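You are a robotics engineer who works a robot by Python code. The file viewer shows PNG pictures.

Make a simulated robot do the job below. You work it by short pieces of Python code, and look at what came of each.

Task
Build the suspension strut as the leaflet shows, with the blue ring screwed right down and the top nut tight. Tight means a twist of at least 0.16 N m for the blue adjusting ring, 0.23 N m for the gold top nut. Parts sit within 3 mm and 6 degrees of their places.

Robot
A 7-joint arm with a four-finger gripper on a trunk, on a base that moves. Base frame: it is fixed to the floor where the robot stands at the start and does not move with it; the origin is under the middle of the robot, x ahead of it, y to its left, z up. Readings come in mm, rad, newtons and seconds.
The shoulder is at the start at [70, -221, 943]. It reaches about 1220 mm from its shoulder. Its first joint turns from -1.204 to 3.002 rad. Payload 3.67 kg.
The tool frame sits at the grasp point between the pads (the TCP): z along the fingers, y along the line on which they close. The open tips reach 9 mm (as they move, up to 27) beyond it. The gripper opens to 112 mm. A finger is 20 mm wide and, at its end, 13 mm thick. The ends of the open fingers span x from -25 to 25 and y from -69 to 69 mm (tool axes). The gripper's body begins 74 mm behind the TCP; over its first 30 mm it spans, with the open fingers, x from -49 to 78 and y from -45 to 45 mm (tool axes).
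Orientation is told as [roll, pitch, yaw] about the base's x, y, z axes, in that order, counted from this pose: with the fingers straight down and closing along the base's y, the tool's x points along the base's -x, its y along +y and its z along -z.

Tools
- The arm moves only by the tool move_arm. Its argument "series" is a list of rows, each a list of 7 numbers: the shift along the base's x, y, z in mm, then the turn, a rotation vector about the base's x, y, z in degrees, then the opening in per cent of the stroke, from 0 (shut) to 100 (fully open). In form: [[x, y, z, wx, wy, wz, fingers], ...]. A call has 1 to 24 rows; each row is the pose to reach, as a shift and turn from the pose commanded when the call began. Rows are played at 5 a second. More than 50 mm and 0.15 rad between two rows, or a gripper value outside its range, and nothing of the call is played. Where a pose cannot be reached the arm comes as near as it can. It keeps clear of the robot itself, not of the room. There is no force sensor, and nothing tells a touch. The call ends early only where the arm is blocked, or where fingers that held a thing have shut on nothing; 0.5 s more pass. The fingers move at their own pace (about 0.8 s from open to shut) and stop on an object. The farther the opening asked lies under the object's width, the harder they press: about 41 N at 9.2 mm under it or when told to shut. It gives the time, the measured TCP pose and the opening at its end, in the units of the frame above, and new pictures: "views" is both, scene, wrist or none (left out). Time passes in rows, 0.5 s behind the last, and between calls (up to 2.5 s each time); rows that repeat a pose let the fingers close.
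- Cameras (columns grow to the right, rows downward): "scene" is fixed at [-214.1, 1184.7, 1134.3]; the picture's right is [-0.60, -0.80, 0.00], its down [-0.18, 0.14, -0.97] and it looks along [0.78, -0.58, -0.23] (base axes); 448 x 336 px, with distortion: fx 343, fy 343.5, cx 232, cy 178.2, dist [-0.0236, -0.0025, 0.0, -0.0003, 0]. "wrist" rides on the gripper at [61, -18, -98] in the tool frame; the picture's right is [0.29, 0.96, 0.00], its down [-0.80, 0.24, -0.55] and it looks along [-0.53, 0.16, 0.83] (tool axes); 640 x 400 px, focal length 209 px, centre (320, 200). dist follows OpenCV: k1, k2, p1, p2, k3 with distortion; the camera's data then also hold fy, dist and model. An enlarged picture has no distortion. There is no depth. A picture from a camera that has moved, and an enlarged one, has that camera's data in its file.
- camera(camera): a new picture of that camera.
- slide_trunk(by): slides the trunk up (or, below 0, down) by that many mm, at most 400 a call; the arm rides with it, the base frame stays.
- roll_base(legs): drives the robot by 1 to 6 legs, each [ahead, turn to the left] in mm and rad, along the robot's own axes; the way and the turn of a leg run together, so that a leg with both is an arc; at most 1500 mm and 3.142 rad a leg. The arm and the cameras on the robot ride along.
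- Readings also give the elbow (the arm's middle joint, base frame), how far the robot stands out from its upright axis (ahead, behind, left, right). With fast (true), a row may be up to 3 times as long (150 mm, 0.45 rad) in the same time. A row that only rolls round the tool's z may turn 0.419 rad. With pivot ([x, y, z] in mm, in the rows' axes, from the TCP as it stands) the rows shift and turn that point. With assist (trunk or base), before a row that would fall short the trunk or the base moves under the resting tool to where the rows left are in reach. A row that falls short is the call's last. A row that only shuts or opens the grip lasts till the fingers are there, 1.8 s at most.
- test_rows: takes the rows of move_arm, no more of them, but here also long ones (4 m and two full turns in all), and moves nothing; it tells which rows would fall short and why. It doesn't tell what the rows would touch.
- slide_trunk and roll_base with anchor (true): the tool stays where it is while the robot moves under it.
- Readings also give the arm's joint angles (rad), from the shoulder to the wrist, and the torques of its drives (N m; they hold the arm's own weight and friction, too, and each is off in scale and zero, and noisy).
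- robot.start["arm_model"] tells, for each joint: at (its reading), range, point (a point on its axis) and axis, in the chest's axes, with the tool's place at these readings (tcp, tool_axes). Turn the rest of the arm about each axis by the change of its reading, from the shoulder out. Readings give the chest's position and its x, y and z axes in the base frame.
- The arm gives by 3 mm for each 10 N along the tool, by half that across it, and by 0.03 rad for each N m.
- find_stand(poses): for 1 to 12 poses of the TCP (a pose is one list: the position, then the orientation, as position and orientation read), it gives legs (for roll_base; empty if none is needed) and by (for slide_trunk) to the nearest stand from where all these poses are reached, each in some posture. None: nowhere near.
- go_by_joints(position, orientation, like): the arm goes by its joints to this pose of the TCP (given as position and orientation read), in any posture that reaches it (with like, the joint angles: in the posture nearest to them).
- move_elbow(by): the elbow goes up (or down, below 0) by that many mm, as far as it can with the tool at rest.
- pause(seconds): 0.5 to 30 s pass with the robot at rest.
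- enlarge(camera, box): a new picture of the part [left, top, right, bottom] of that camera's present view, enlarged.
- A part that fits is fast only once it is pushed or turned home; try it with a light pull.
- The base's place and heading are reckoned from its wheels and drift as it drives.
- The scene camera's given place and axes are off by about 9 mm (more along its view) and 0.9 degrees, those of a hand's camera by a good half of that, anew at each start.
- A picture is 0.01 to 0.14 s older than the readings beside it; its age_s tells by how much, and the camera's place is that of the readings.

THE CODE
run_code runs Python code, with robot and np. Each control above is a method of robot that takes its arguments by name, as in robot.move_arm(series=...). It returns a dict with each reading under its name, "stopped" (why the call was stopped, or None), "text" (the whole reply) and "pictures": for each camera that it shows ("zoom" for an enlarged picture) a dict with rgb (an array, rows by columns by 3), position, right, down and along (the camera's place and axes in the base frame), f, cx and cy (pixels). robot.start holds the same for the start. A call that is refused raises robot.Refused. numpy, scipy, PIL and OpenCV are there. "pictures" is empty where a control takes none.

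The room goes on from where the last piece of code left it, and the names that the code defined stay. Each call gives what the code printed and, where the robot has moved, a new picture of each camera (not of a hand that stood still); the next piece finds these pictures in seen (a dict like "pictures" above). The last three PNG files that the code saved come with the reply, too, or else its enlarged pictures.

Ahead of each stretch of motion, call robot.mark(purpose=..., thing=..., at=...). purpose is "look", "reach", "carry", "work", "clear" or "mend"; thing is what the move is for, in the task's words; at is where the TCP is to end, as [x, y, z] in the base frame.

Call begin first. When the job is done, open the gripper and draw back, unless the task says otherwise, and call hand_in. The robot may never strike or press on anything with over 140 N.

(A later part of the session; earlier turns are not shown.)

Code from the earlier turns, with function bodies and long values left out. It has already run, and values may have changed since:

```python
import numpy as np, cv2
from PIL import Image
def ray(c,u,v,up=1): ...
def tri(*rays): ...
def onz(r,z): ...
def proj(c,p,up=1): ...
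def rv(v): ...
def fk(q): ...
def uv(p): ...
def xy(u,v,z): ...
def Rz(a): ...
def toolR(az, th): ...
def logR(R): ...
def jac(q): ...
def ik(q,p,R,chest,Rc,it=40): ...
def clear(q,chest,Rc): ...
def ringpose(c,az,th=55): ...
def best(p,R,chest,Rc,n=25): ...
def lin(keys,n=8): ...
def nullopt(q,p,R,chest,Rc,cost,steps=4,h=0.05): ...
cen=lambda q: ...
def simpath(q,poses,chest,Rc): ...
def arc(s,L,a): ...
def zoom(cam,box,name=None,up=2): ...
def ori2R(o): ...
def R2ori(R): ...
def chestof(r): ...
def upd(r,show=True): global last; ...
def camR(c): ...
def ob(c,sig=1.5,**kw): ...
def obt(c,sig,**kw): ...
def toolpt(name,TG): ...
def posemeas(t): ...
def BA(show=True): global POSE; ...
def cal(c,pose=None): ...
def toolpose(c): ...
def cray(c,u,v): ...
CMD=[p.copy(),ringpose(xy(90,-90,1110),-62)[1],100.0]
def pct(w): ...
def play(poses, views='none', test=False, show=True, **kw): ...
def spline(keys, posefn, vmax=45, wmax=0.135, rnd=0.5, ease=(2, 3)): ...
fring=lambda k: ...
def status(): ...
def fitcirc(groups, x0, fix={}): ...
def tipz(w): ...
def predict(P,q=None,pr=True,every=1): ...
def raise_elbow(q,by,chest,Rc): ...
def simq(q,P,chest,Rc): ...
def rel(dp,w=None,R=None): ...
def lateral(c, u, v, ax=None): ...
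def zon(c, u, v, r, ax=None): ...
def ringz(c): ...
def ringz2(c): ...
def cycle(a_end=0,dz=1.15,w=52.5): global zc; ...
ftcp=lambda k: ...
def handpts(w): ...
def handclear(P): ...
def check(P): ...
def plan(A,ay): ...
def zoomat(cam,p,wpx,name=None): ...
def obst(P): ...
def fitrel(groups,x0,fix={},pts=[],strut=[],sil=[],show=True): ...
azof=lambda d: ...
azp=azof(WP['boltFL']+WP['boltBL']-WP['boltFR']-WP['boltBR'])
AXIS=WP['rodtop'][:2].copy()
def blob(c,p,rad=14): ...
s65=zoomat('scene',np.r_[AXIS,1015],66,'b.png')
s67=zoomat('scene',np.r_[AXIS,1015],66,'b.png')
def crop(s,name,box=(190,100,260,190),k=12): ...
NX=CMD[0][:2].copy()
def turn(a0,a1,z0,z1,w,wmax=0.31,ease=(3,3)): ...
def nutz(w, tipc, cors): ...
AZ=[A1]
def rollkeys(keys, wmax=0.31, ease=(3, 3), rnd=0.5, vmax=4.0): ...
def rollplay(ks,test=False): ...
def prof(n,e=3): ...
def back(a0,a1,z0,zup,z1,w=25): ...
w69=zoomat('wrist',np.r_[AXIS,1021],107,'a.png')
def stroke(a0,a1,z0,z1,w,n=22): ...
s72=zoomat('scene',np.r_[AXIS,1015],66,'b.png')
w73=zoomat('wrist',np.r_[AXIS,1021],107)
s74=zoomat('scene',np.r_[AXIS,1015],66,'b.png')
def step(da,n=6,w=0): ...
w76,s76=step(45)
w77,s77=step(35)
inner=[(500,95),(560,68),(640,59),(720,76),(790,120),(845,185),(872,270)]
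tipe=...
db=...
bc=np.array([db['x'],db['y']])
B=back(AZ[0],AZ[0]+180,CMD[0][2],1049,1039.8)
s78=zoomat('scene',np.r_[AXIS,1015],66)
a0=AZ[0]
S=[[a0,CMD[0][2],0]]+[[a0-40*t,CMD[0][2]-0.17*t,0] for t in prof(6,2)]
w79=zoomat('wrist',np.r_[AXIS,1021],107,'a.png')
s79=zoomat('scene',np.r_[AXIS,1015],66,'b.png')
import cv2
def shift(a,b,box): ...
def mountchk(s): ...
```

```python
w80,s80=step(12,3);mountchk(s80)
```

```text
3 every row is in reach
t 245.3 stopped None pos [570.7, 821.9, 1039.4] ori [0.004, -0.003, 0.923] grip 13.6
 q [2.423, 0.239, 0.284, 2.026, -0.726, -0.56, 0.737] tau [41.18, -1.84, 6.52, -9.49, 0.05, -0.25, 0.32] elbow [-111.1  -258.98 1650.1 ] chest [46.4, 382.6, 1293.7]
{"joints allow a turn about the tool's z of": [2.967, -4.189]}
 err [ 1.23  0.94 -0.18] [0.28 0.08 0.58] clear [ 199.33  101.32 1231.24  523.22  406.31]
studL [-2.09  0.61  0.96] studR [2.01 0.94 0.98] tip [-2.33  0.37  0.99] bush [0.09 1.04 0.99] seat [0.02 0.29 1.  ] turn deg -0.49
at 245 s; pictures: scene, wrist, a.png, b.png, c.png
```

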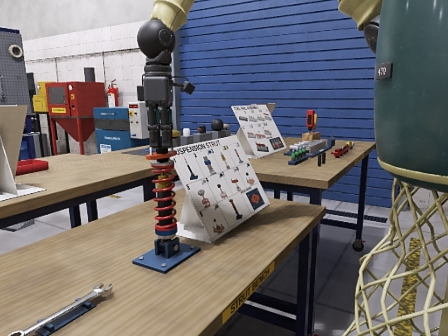

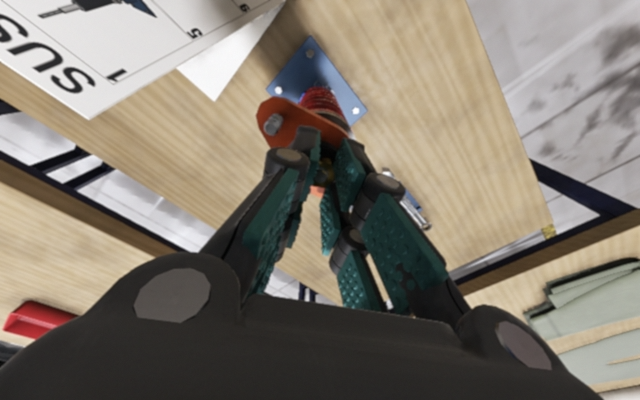

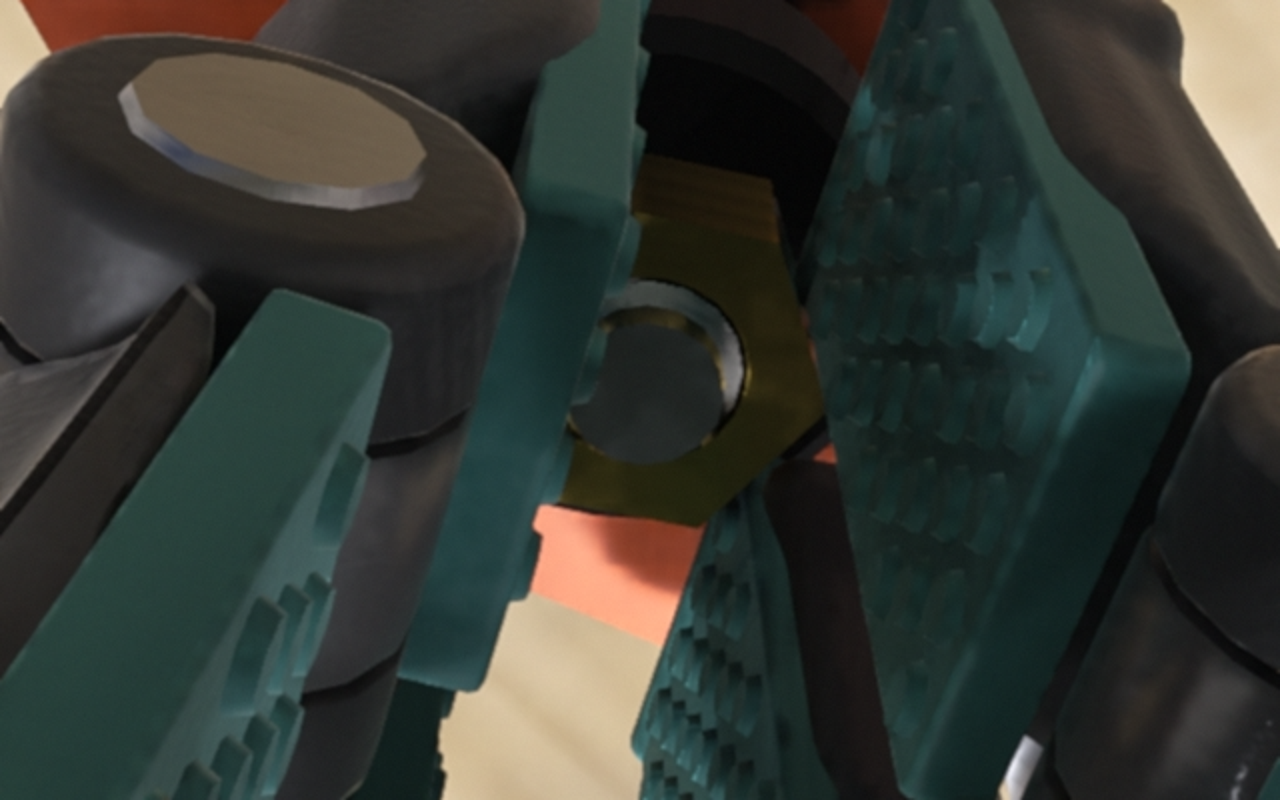

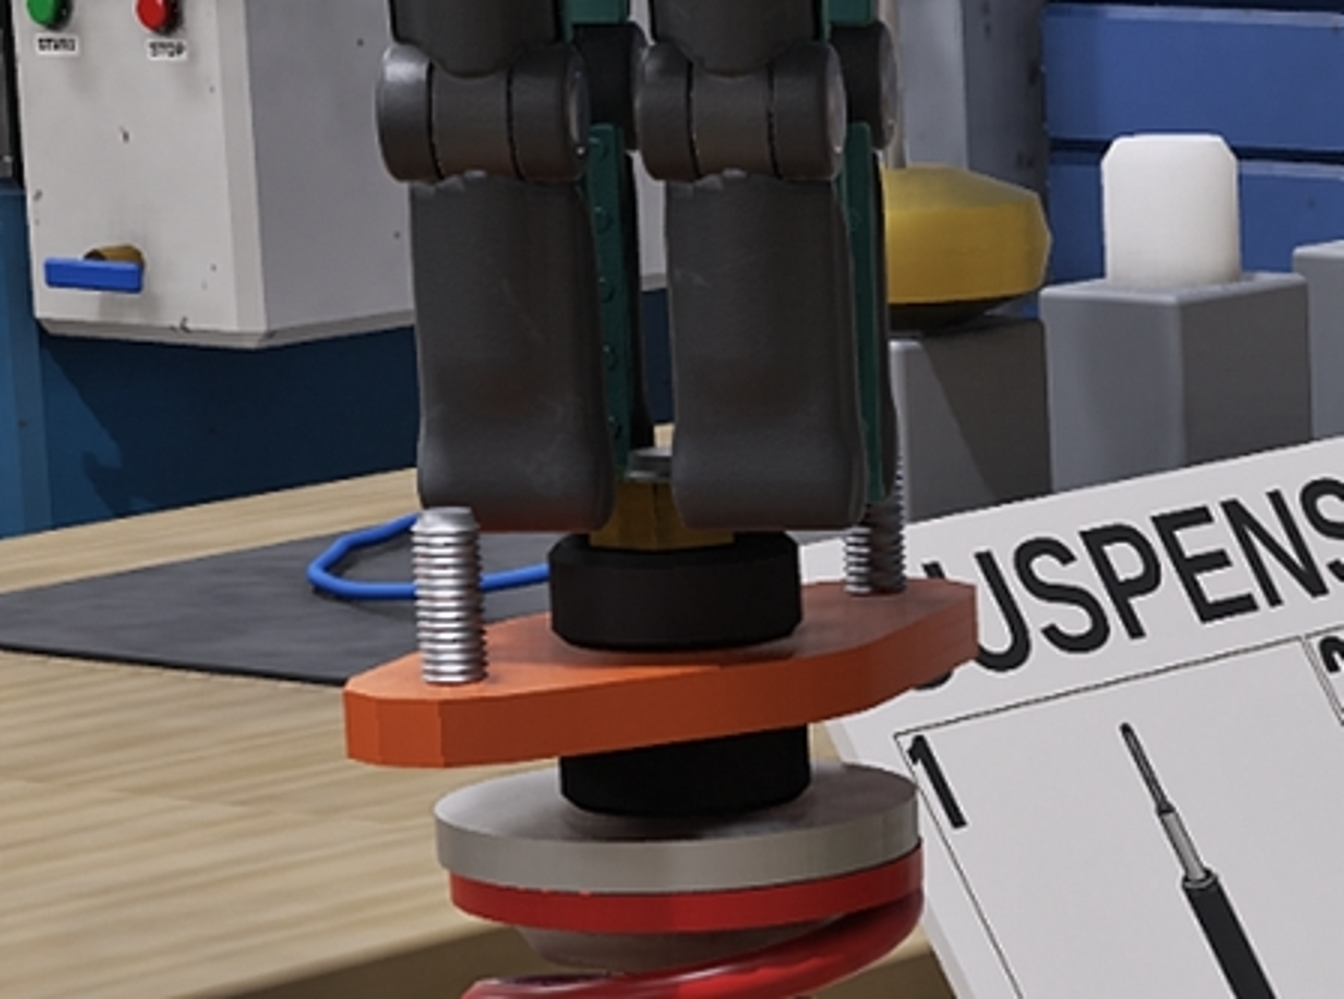

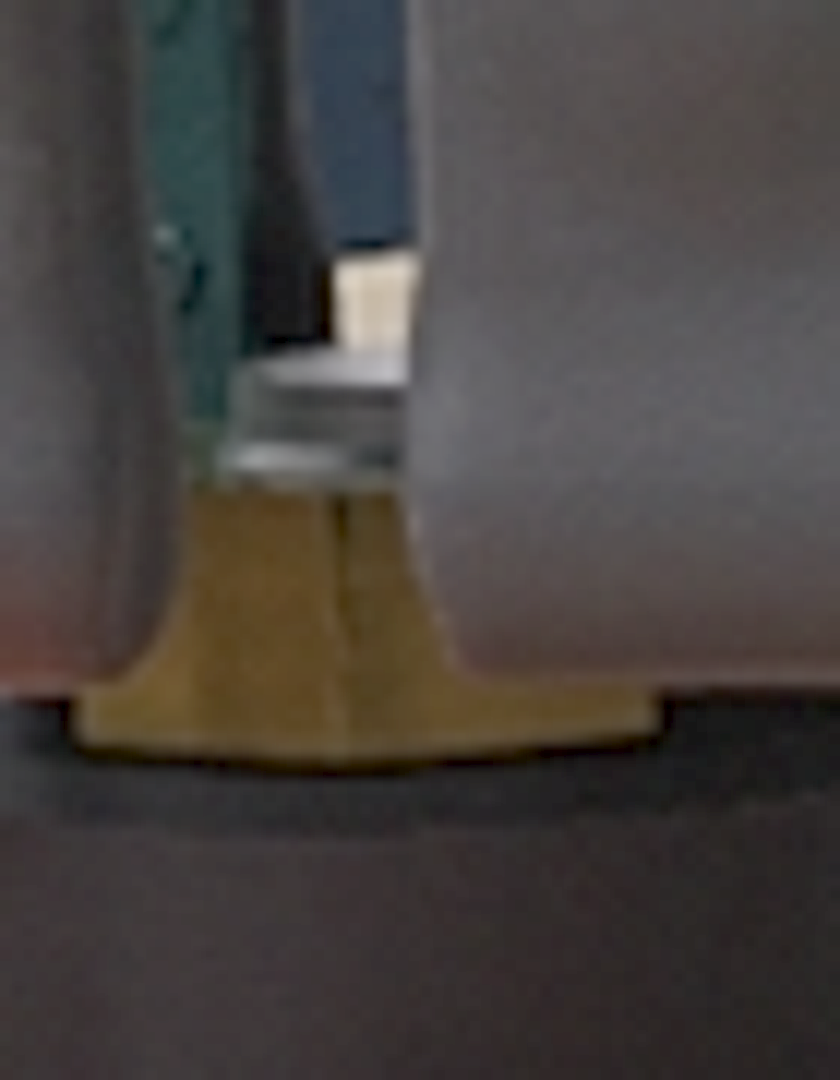

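```python
w81,s81=step(18,4);mountchk(s81)
```

```text
4 every row is in reach
t 246.4 stopped None pos [570.7, 822.0, 1039.2] ori [0.001, 0.002, 0.609] grip 14.8
 q [2.436, 0.188, 0.244, 2.025, -0.618, -0.529, 0.962] tau [42.08, -0.79, 6.24, -9.66, 0.42, -0.34, 0.46] elbow [-123.67 -240.39 1660.3 ] chest [46.3, 382.7, 1293.4]
{"joints allow a turn about the tool's z of": [2.618, -4.363]}
 err [ 1.23  1.04 -0.3 ] [-0.02  0.13  0.59] clear [ 198.82  100.6  1231.12  523.08  405.59]
studL [-4.05  0.47  0.96] studR [4.08 1.21 0.97] tip [-4.55  0.31  0.99] bush [0.12 0.76 0.99] seat [0.02 0.35 0.99] turn deg -0.98
at 246 s; pictures: scene, wrist, a.png, b.png, c.png
```

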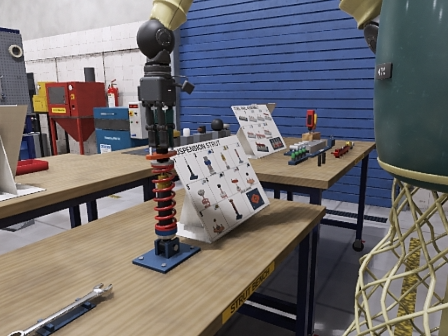

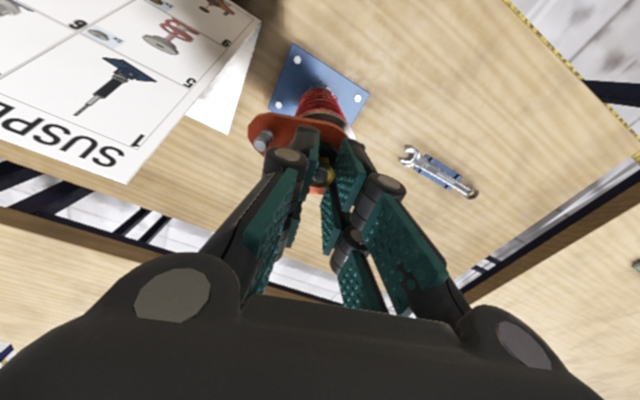

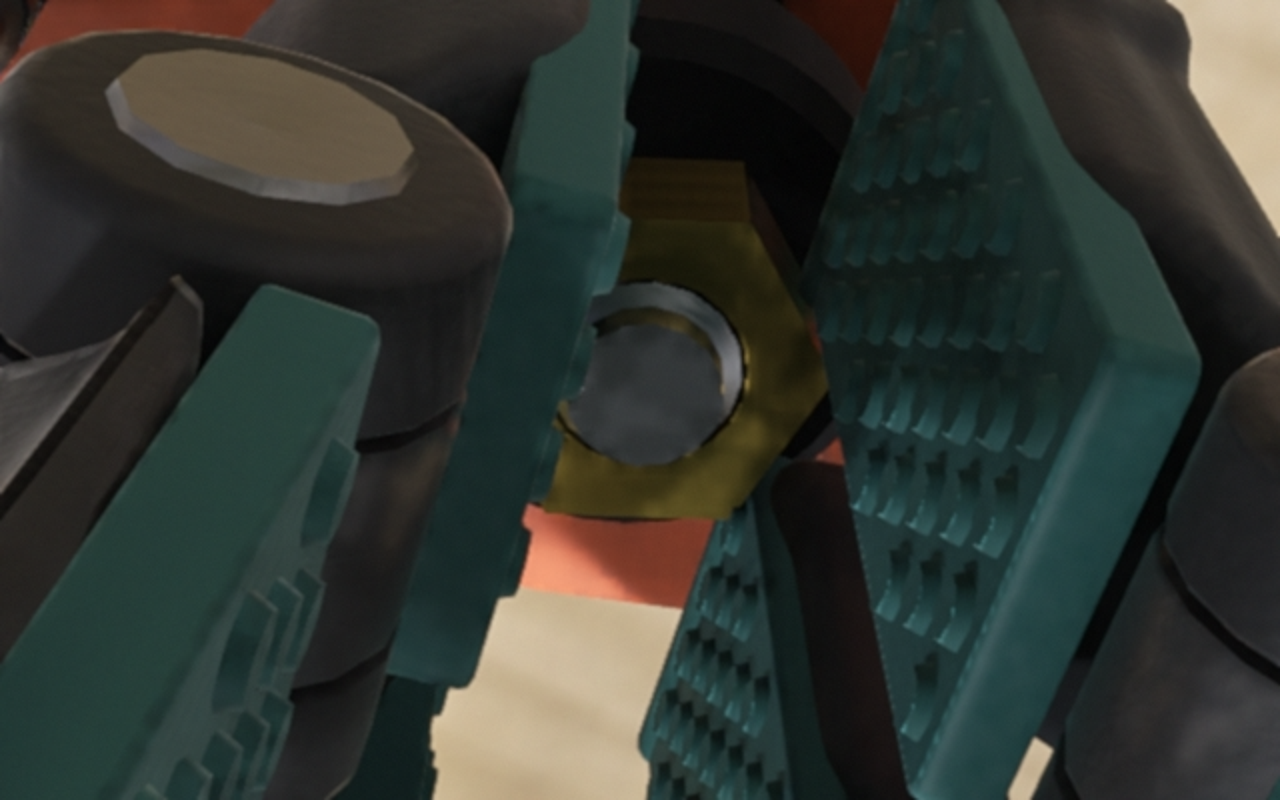

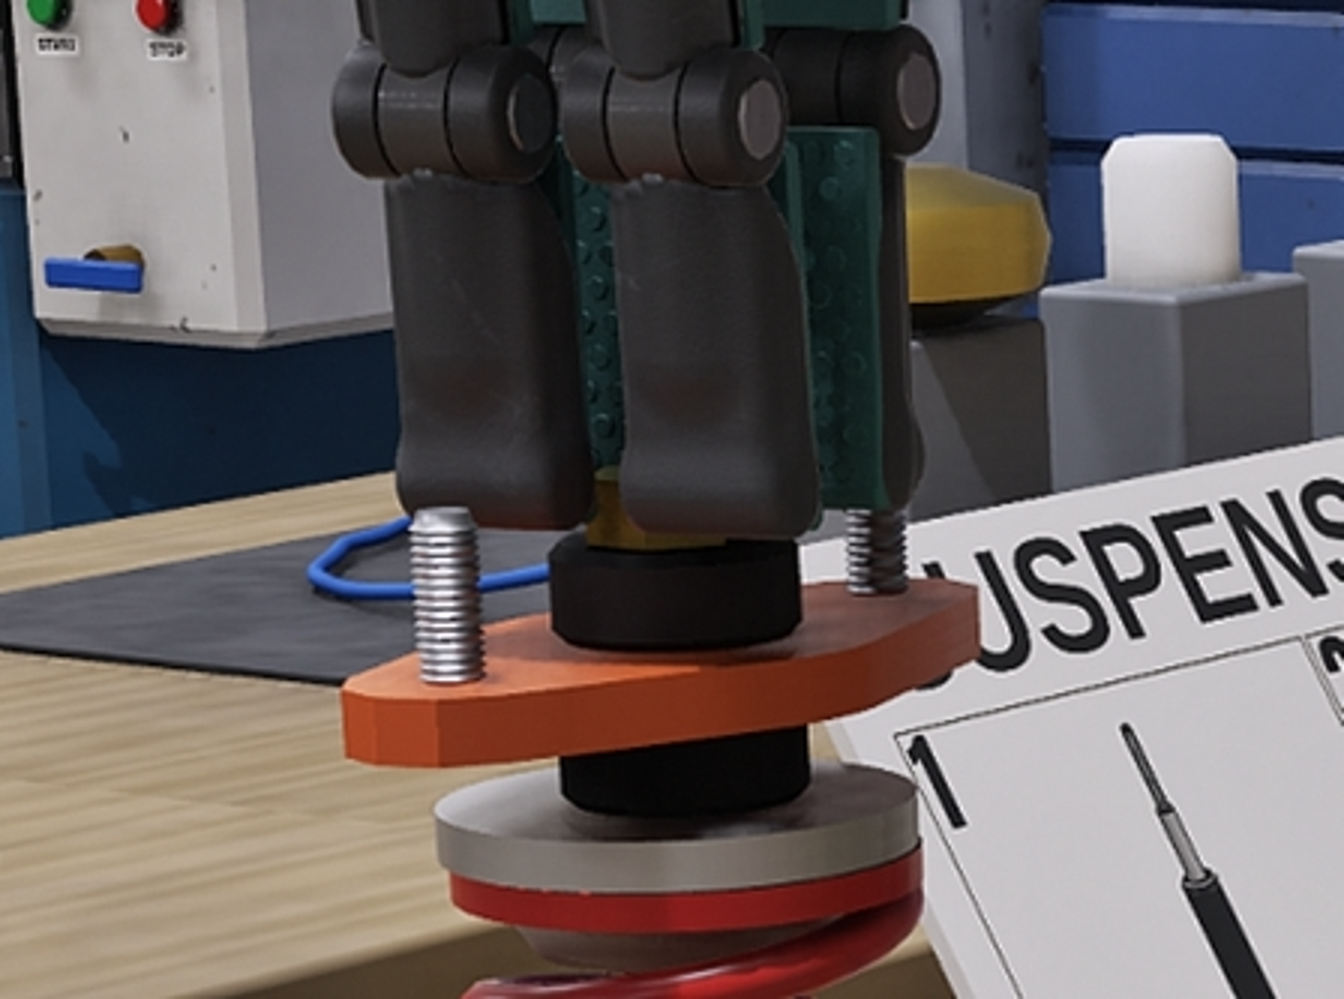

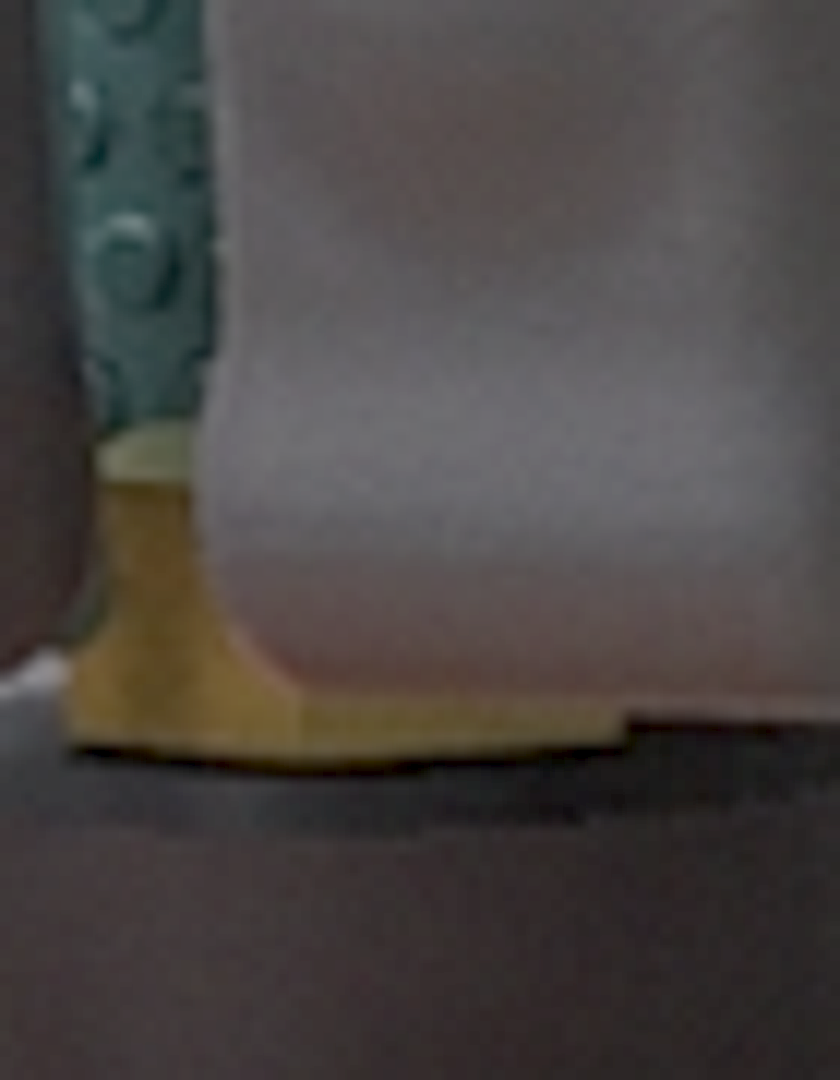

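```python
nutz(w79,(644,392),[(783,249),(824,418),(690,530)])
nutz(w80,(644,393),[(779,243),(826,411),(698,528)])
nutz(w81,(643,395),[(750,222),(831,381),(730,519)])
w82,s82=step(9,3);mountchk(s82)
```

```text
ztop [1018.77    9.77] [-0.04 -0.   -0.02 -0.05] az [np.float64(12.2), np.float64(11.7), np.float64(12.5)] T-axis [0.61 0.01] tip in tool [ 0.39 -0.04 18.42]
ztop [1018.58    9.8 ] [-0.01 -0.02  0.01 -0.02] az [np.float64(2.3), np.float64(2.0), np.float64(3.3)] T-axis [-0.16  0.3 ] tip in tool [ 0.38 -0.04 18.34]
ztop [1018.51    9.85] [ 0.05 -0.07  0.05  0.03] az [np.float64(55.2), np.float64(54.9), np.float64(56.2)] T-axis [0.38 0.66] tip in tool [ 0.05  0.01 18.76]
3 every row is in reach
t 247.3 stopped None pos [570.7, 822.0, 1039.2] ori [0.001, 0.0, 0.454] grip 15.0
 q [2.445, 0.155, 0.22, 2.026, -0.552, -0.508, 1.061] tau [41.29, -0.75, 4.56, -7.63, 0.4, -0.96, 0.5] elbow [-133.02 -227.98 1665.4 ] chest [48.9, 383.8, 1293.4]
{"joints allow a turn about the tool's z of": [2.443, -4.538]}
 err [ 1.23  1.04 -0.27] [0.05 0.02 0.71] clear [ 198.29  100.85 1229.24  521.95  405.84]
studL [-6.19  0.3   0.97] studR [6.14 1.41 0.97] tip [-6.63  0.18  0.99] bush [0.1  0.9  0.98] seat [0.03 0.42 0.99] turn deg -1.49
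at 247 s; pictures: scene, wrist, a.png, b.png, c.png
```

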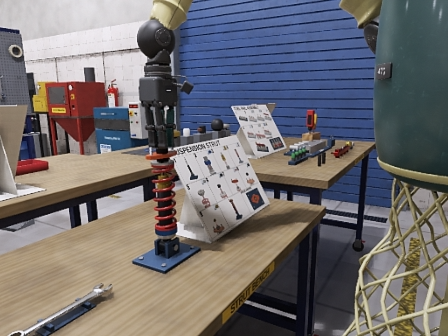

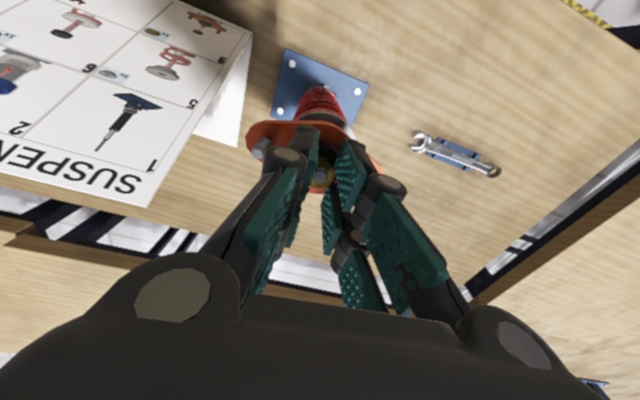

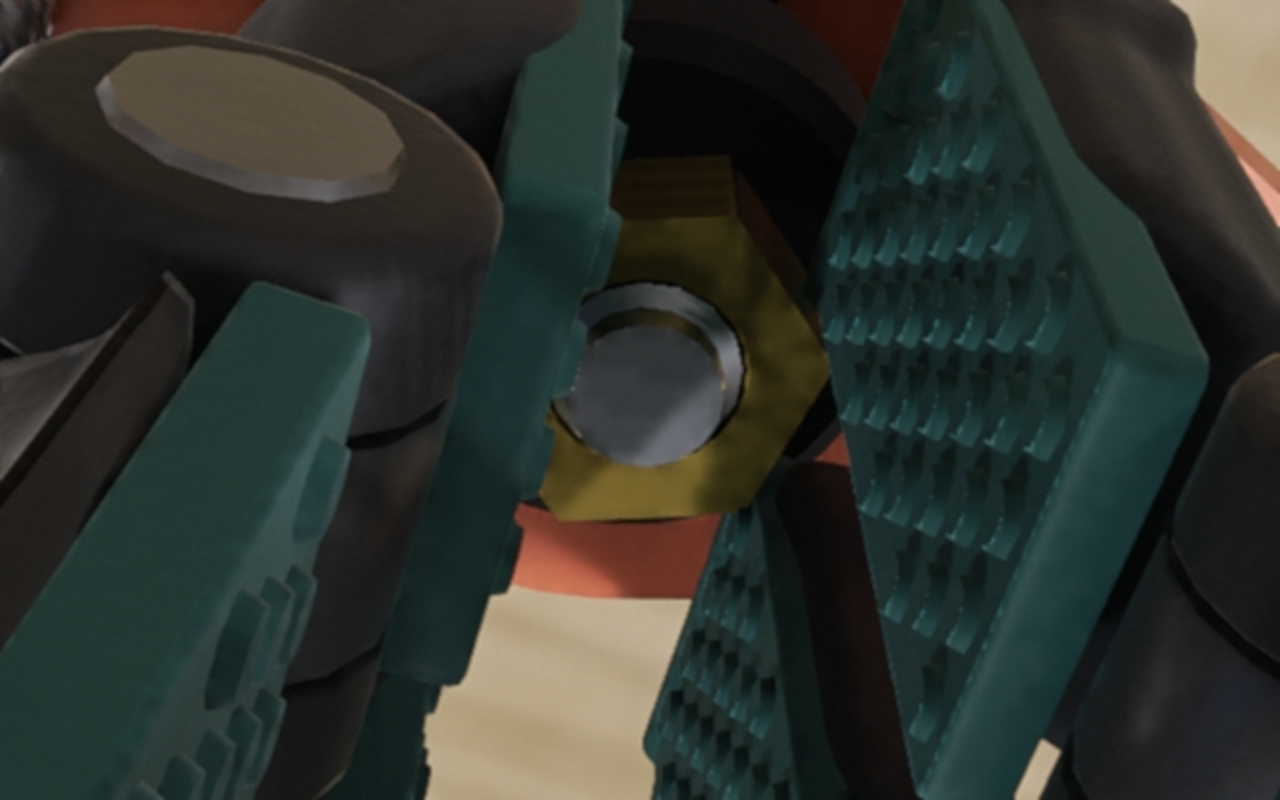

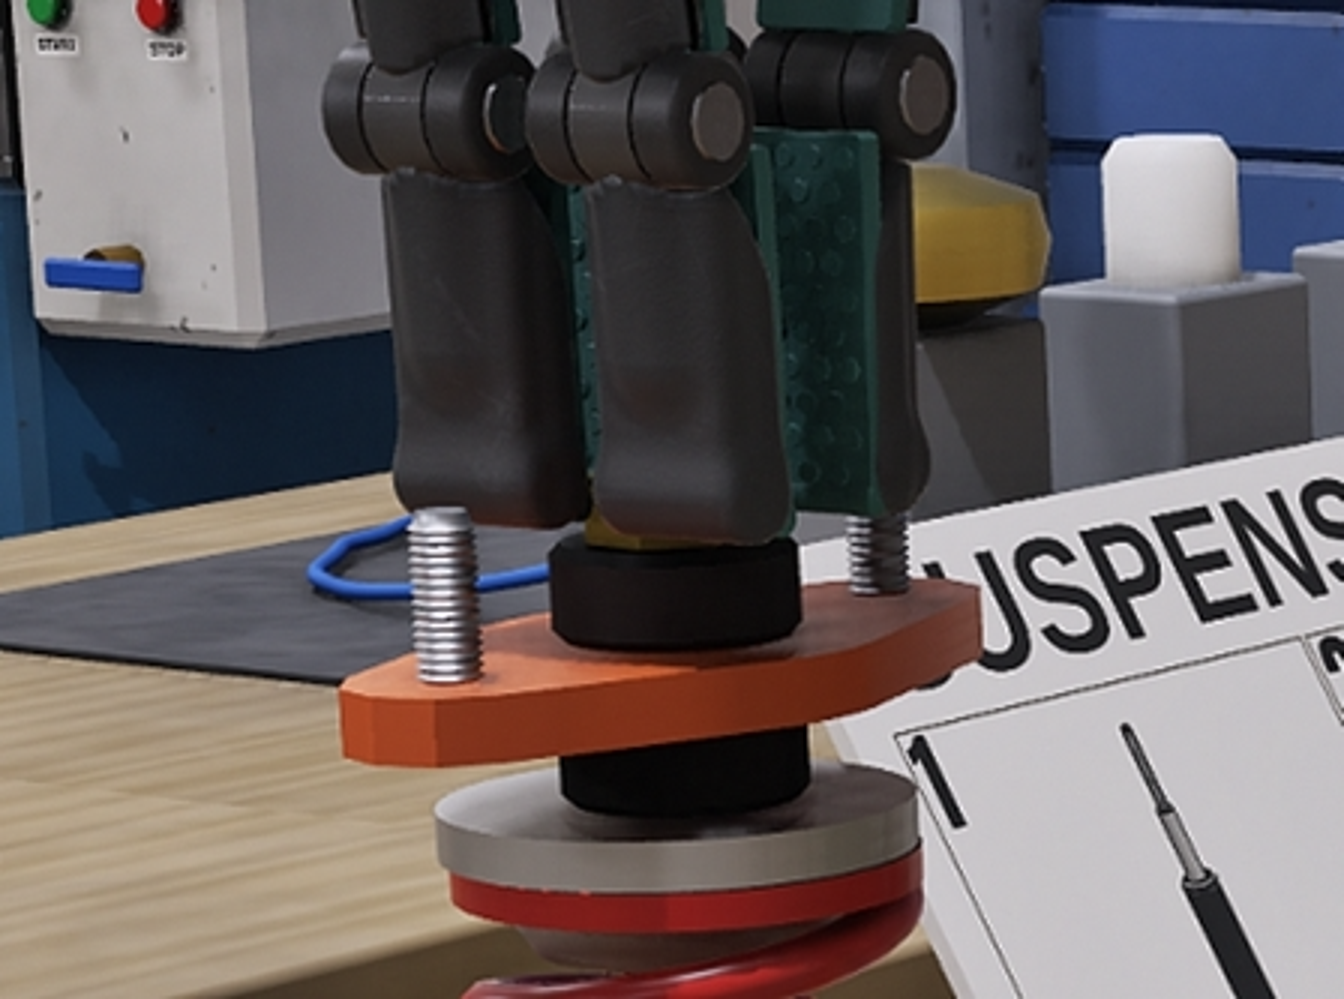

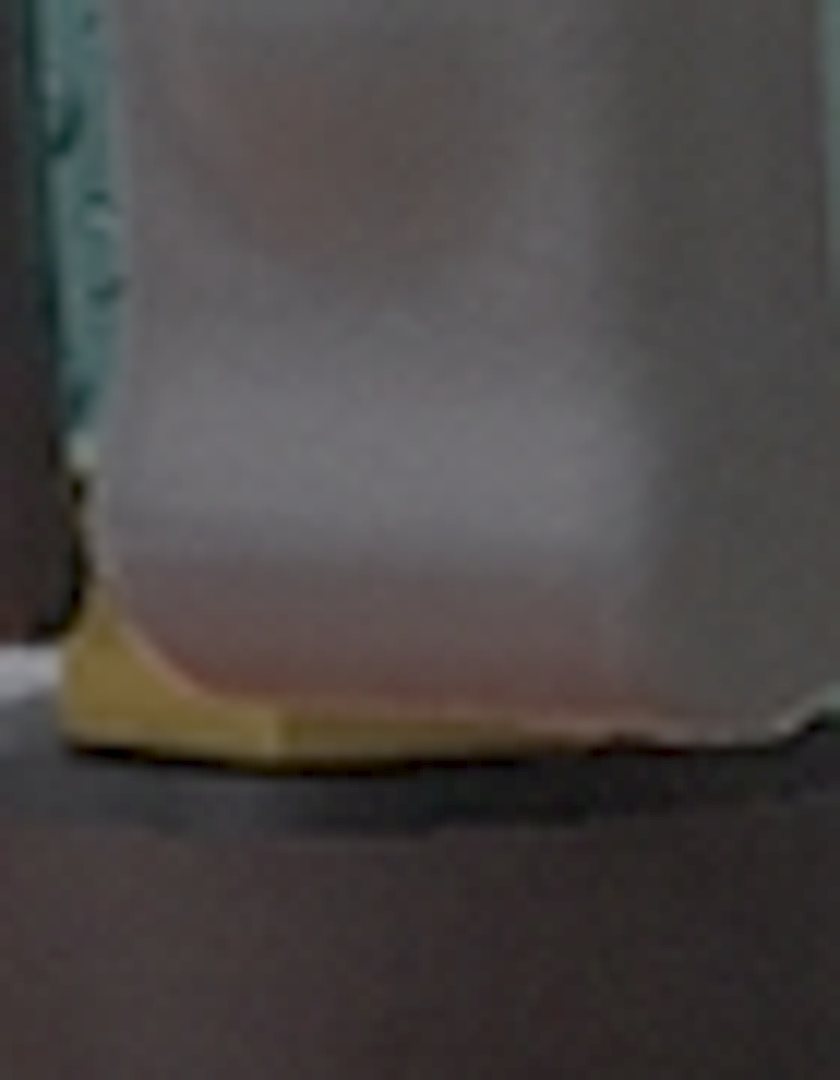

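```python
k=uv(CMD[0]);a=AZ[0]
P=[rel([0,0,0],26)]+spline([[*k,a,0,26],[k[0],k[1],k[2]+35,a,0,26],[k[0]-10,k[1],1150,a,0,90]],ftcp,rnd=0.4,vmax=35)
check(P)
robot.mark(purpose='clear',thing='gold top nut',at=[float(x) for x in P[-1][0]])
print([(round(p[2]),round(g*1.12)) for p,R,g in P])
play(P);status()
w83=zoomat('wrist',np.r_[AXIS,960],170,'a.png');s83=zoomat('scene',np.r_[AXIS,1015],66,'b.png');mountchk(s83)
s84=zoomat('scene',xy(0,0,880),180,'c.png')
```

```text
6 e0.000 j1:0.35 c[ 198.  100. 1230.] q[ 2.62  0.21  0.27  2.04 -0.49 -0.7   1.04] hand (array([ 125.,    9., 1202.,  644.,  292.]), array([0, 0, 0, 0, 0]))
every row is in reach
[(1039, 26), (1055, 26), (1087, 38), (1119, 63), (1140, 81), (1150, 90)]
t 249.2 stopped None pos [559.9, 817.1, 1149.2] ori [0.003, 0.001, 0.442] grip 90.1
 q [2.621, 0.208, 0.271, 2.035, -0.494, -0.696, 1.04] tau [37.93, -1.64, 6.86, -12.87, 0.04, -0.35, 0.09] elbow [-186.95 -286.95 1716.4 ] chest [48.7, 383.9, 1293.3]
{"joints allow a turn about the tool's z of": [2.094, -4.538]}
 err [-0.38  0.1  -0.8 ] [0.13 0.13 0.02] clear [ 292.82  211.17 1264.53  522.02  497.29]
studL [-7.18  0.22  0.96] studR [7.04 1.52 0.97] tip [-7.32  0.07  0.99] bush [-0.25  0.3   0.88] seat [0.01 0.39 0.99] turn deg -1.71
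at 249 s; pictures: scene, wrist, a.png, b.png, c.png
```

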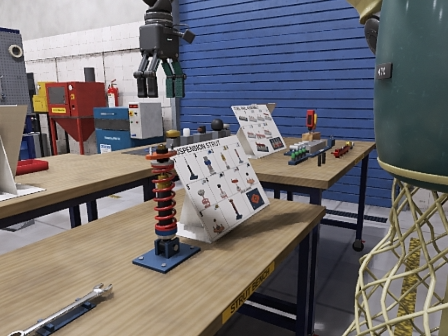

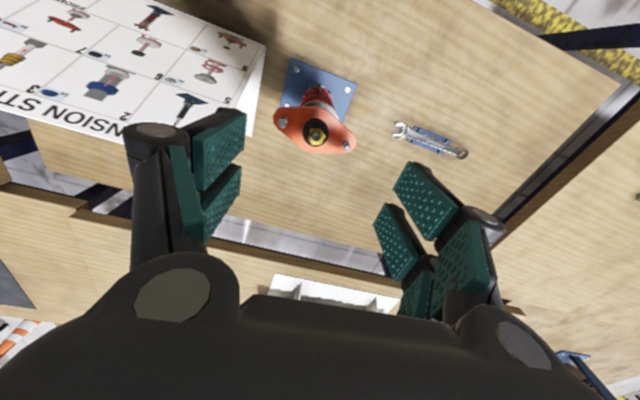

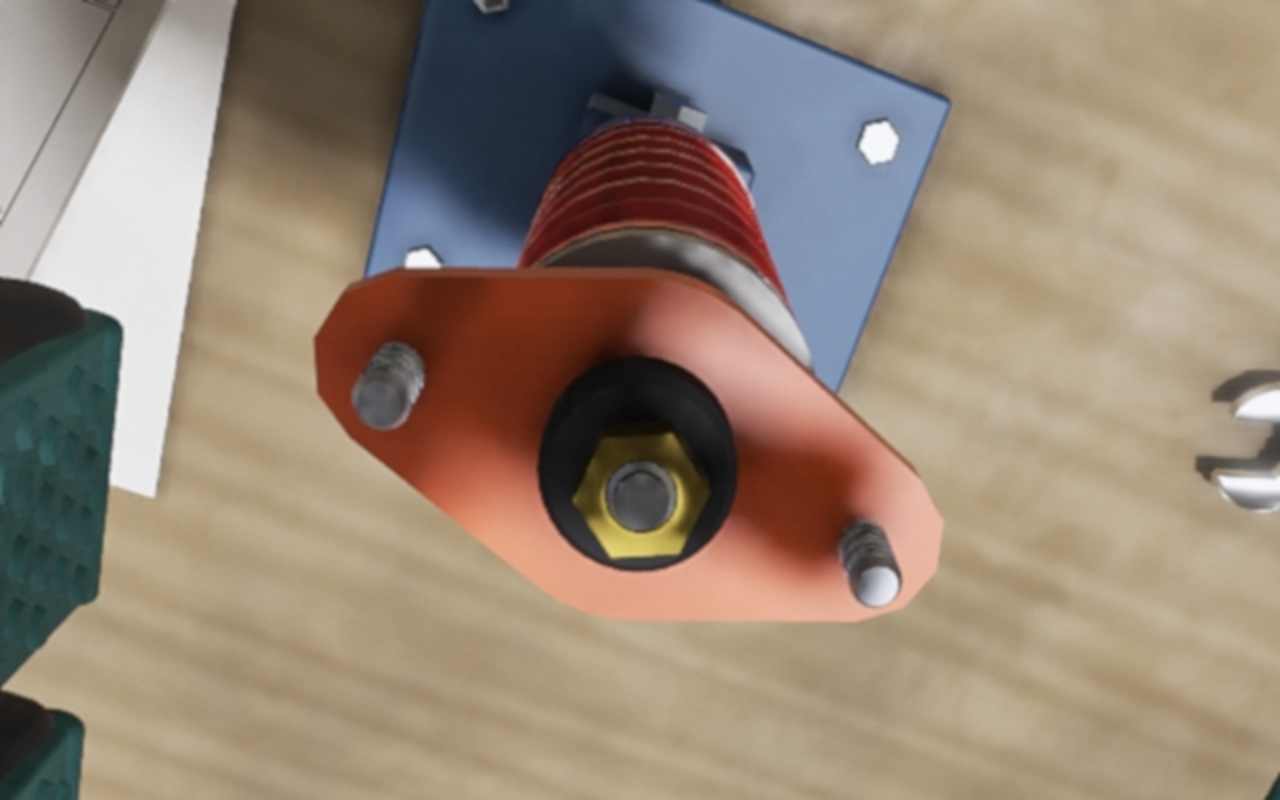

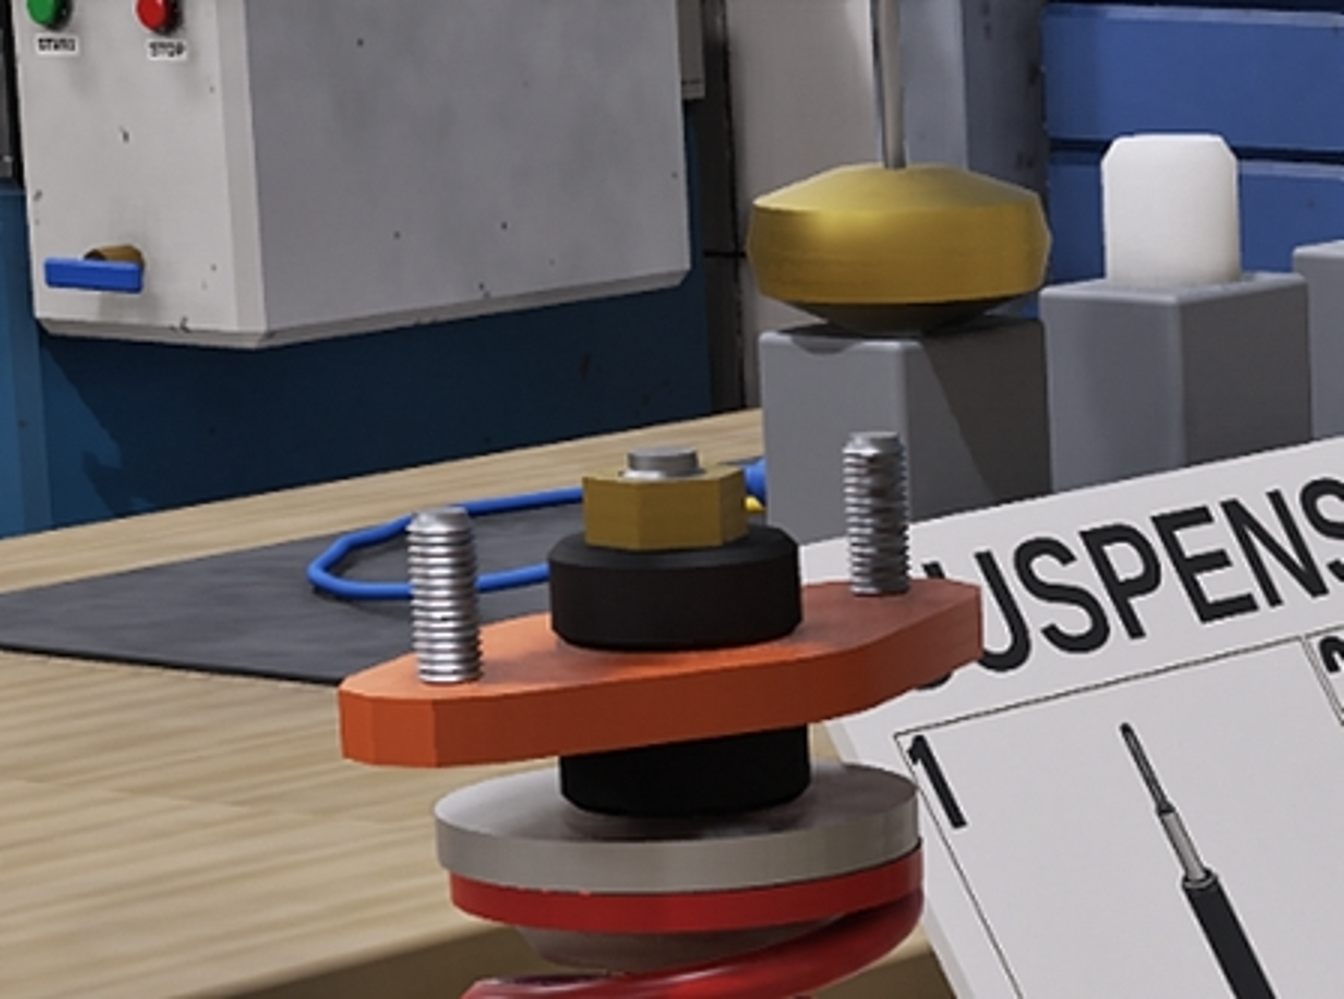

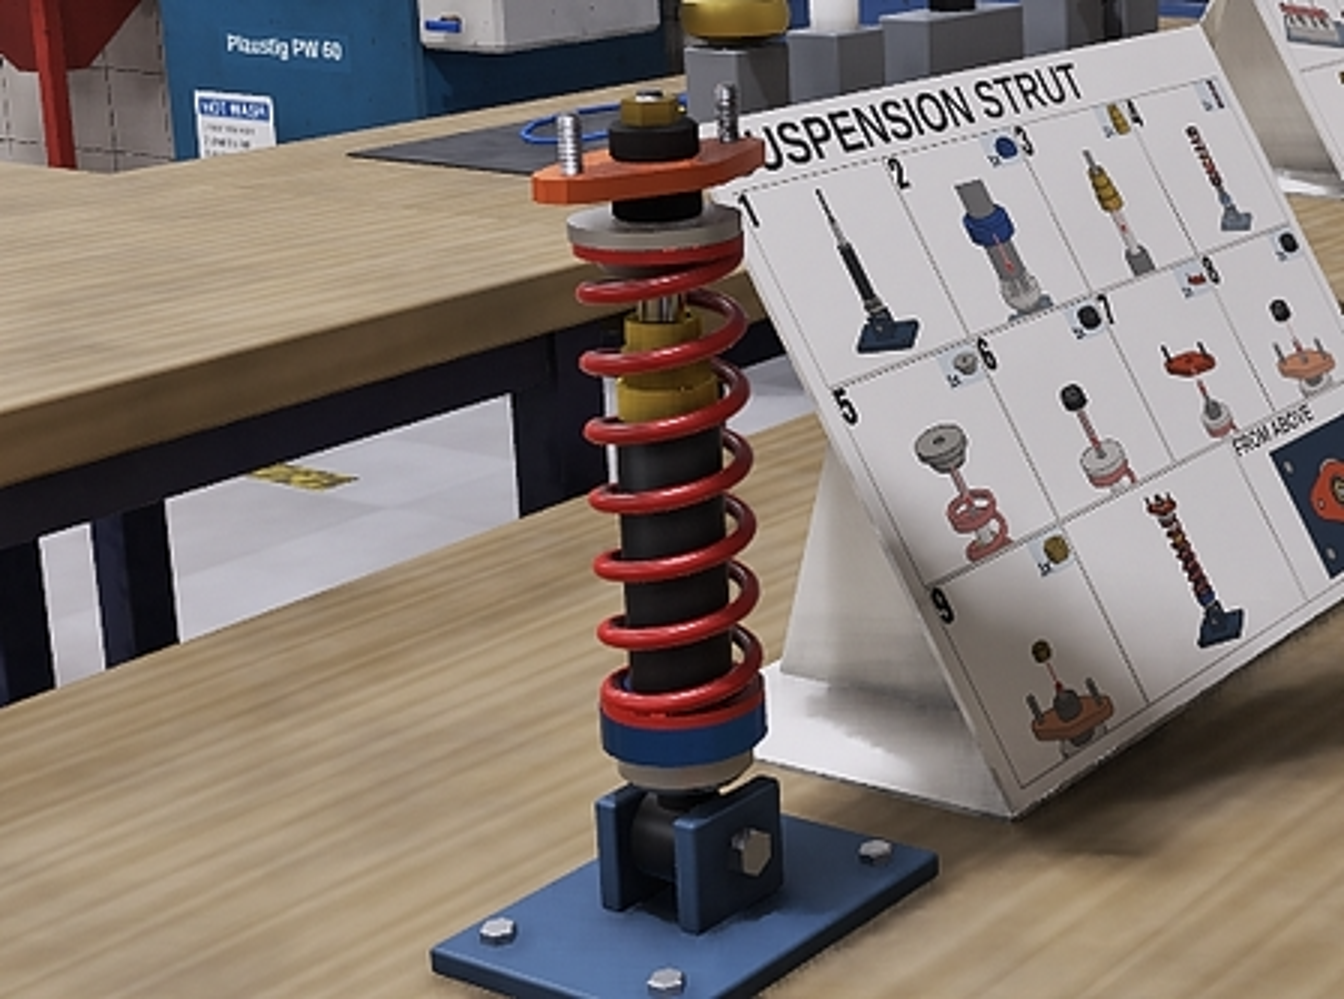

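```python
nutz(w82,(644,395),[(735,215),(832,369),(745,512),(557,522)])
nutz(w83,(640,499),[(604,436),(673,432),(711,493),(679,556),(611,559),(572,500)])
a_=onz(cray(w83,380,404),1019);b_=onz(cray(w83,879,586),1019)
print('mount az',azof(b_-a_)%180,'plate',azp,'span',np.linalg.norm(b_-a_),'centre',(a_+b_)[:2]/2-onz(cray(w83,640,499),1021)[:2])
upd(robot.pause(seconds=2))
w85=zoomat('wrist',np.r_[AXIS,960],170,'a.png');s85=zoomat('scene',np.r_[AXIS,1015],66,'b.png');mountchk(s85)
print('nut shift',shift(s83,s85,(575,470,755,550)))
s86=zoomat('scene',np.r_[AXIS,800],66,'c.png')
```

```text
ztop [1018.71    9.79] [ 0.05 -0.13 -0.02  0.07 -0.03] az [np.float64(51.8), np.float64(50.7), np.float64(52.6), np.float64(51.2)] T-axis [-0.17  0.66] tip in tool [ 0.37 -0.04 18.14]
ztop [1020.23   10.  ] [-0.1   0.24  0.14  0.22 -0.04 -0.28  0.18] az [np.float64(48.4), np.float64(51.1), np.float64(51.8), np.float64(51.6), np.float64(52.6), np.float64(50.5)] T-axis [-0.57 -1.16] tip in tool [ -9.45  -0.58 129.3 ]
mount az 88.16150787740335 plate 89.0394804117952 span 75.95823063677562 centre [0.56 0.06]
t 251.2 stopped None pos [559.9, 816.6, 1149.3] ori [0.003, 0.001, 0.442] grip 90.1
 q [2.621, 0.208, 0.271, 2.035, -0.494, -0.696, 1.04] tau [38.01, -1.81, 7.34, -12.83, 0.0, -0.23, 0.08] elbow [-186.95 -286.95 1716.4 ] chest [48.5, 383.8, 1293.3]
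studL [-7.15  0.22  0.96] studR [7.04 1.52 0.97] tip [-7.34  0.07  0.99] bush [-0.25  0.3   0.88] seat [0.01 0.4  0.99] turn deg -1.71
nut shift [-0.    0.02  1.  ]
at 251 s; pictures: scene, wrist, a.png, b.png, c.png
```

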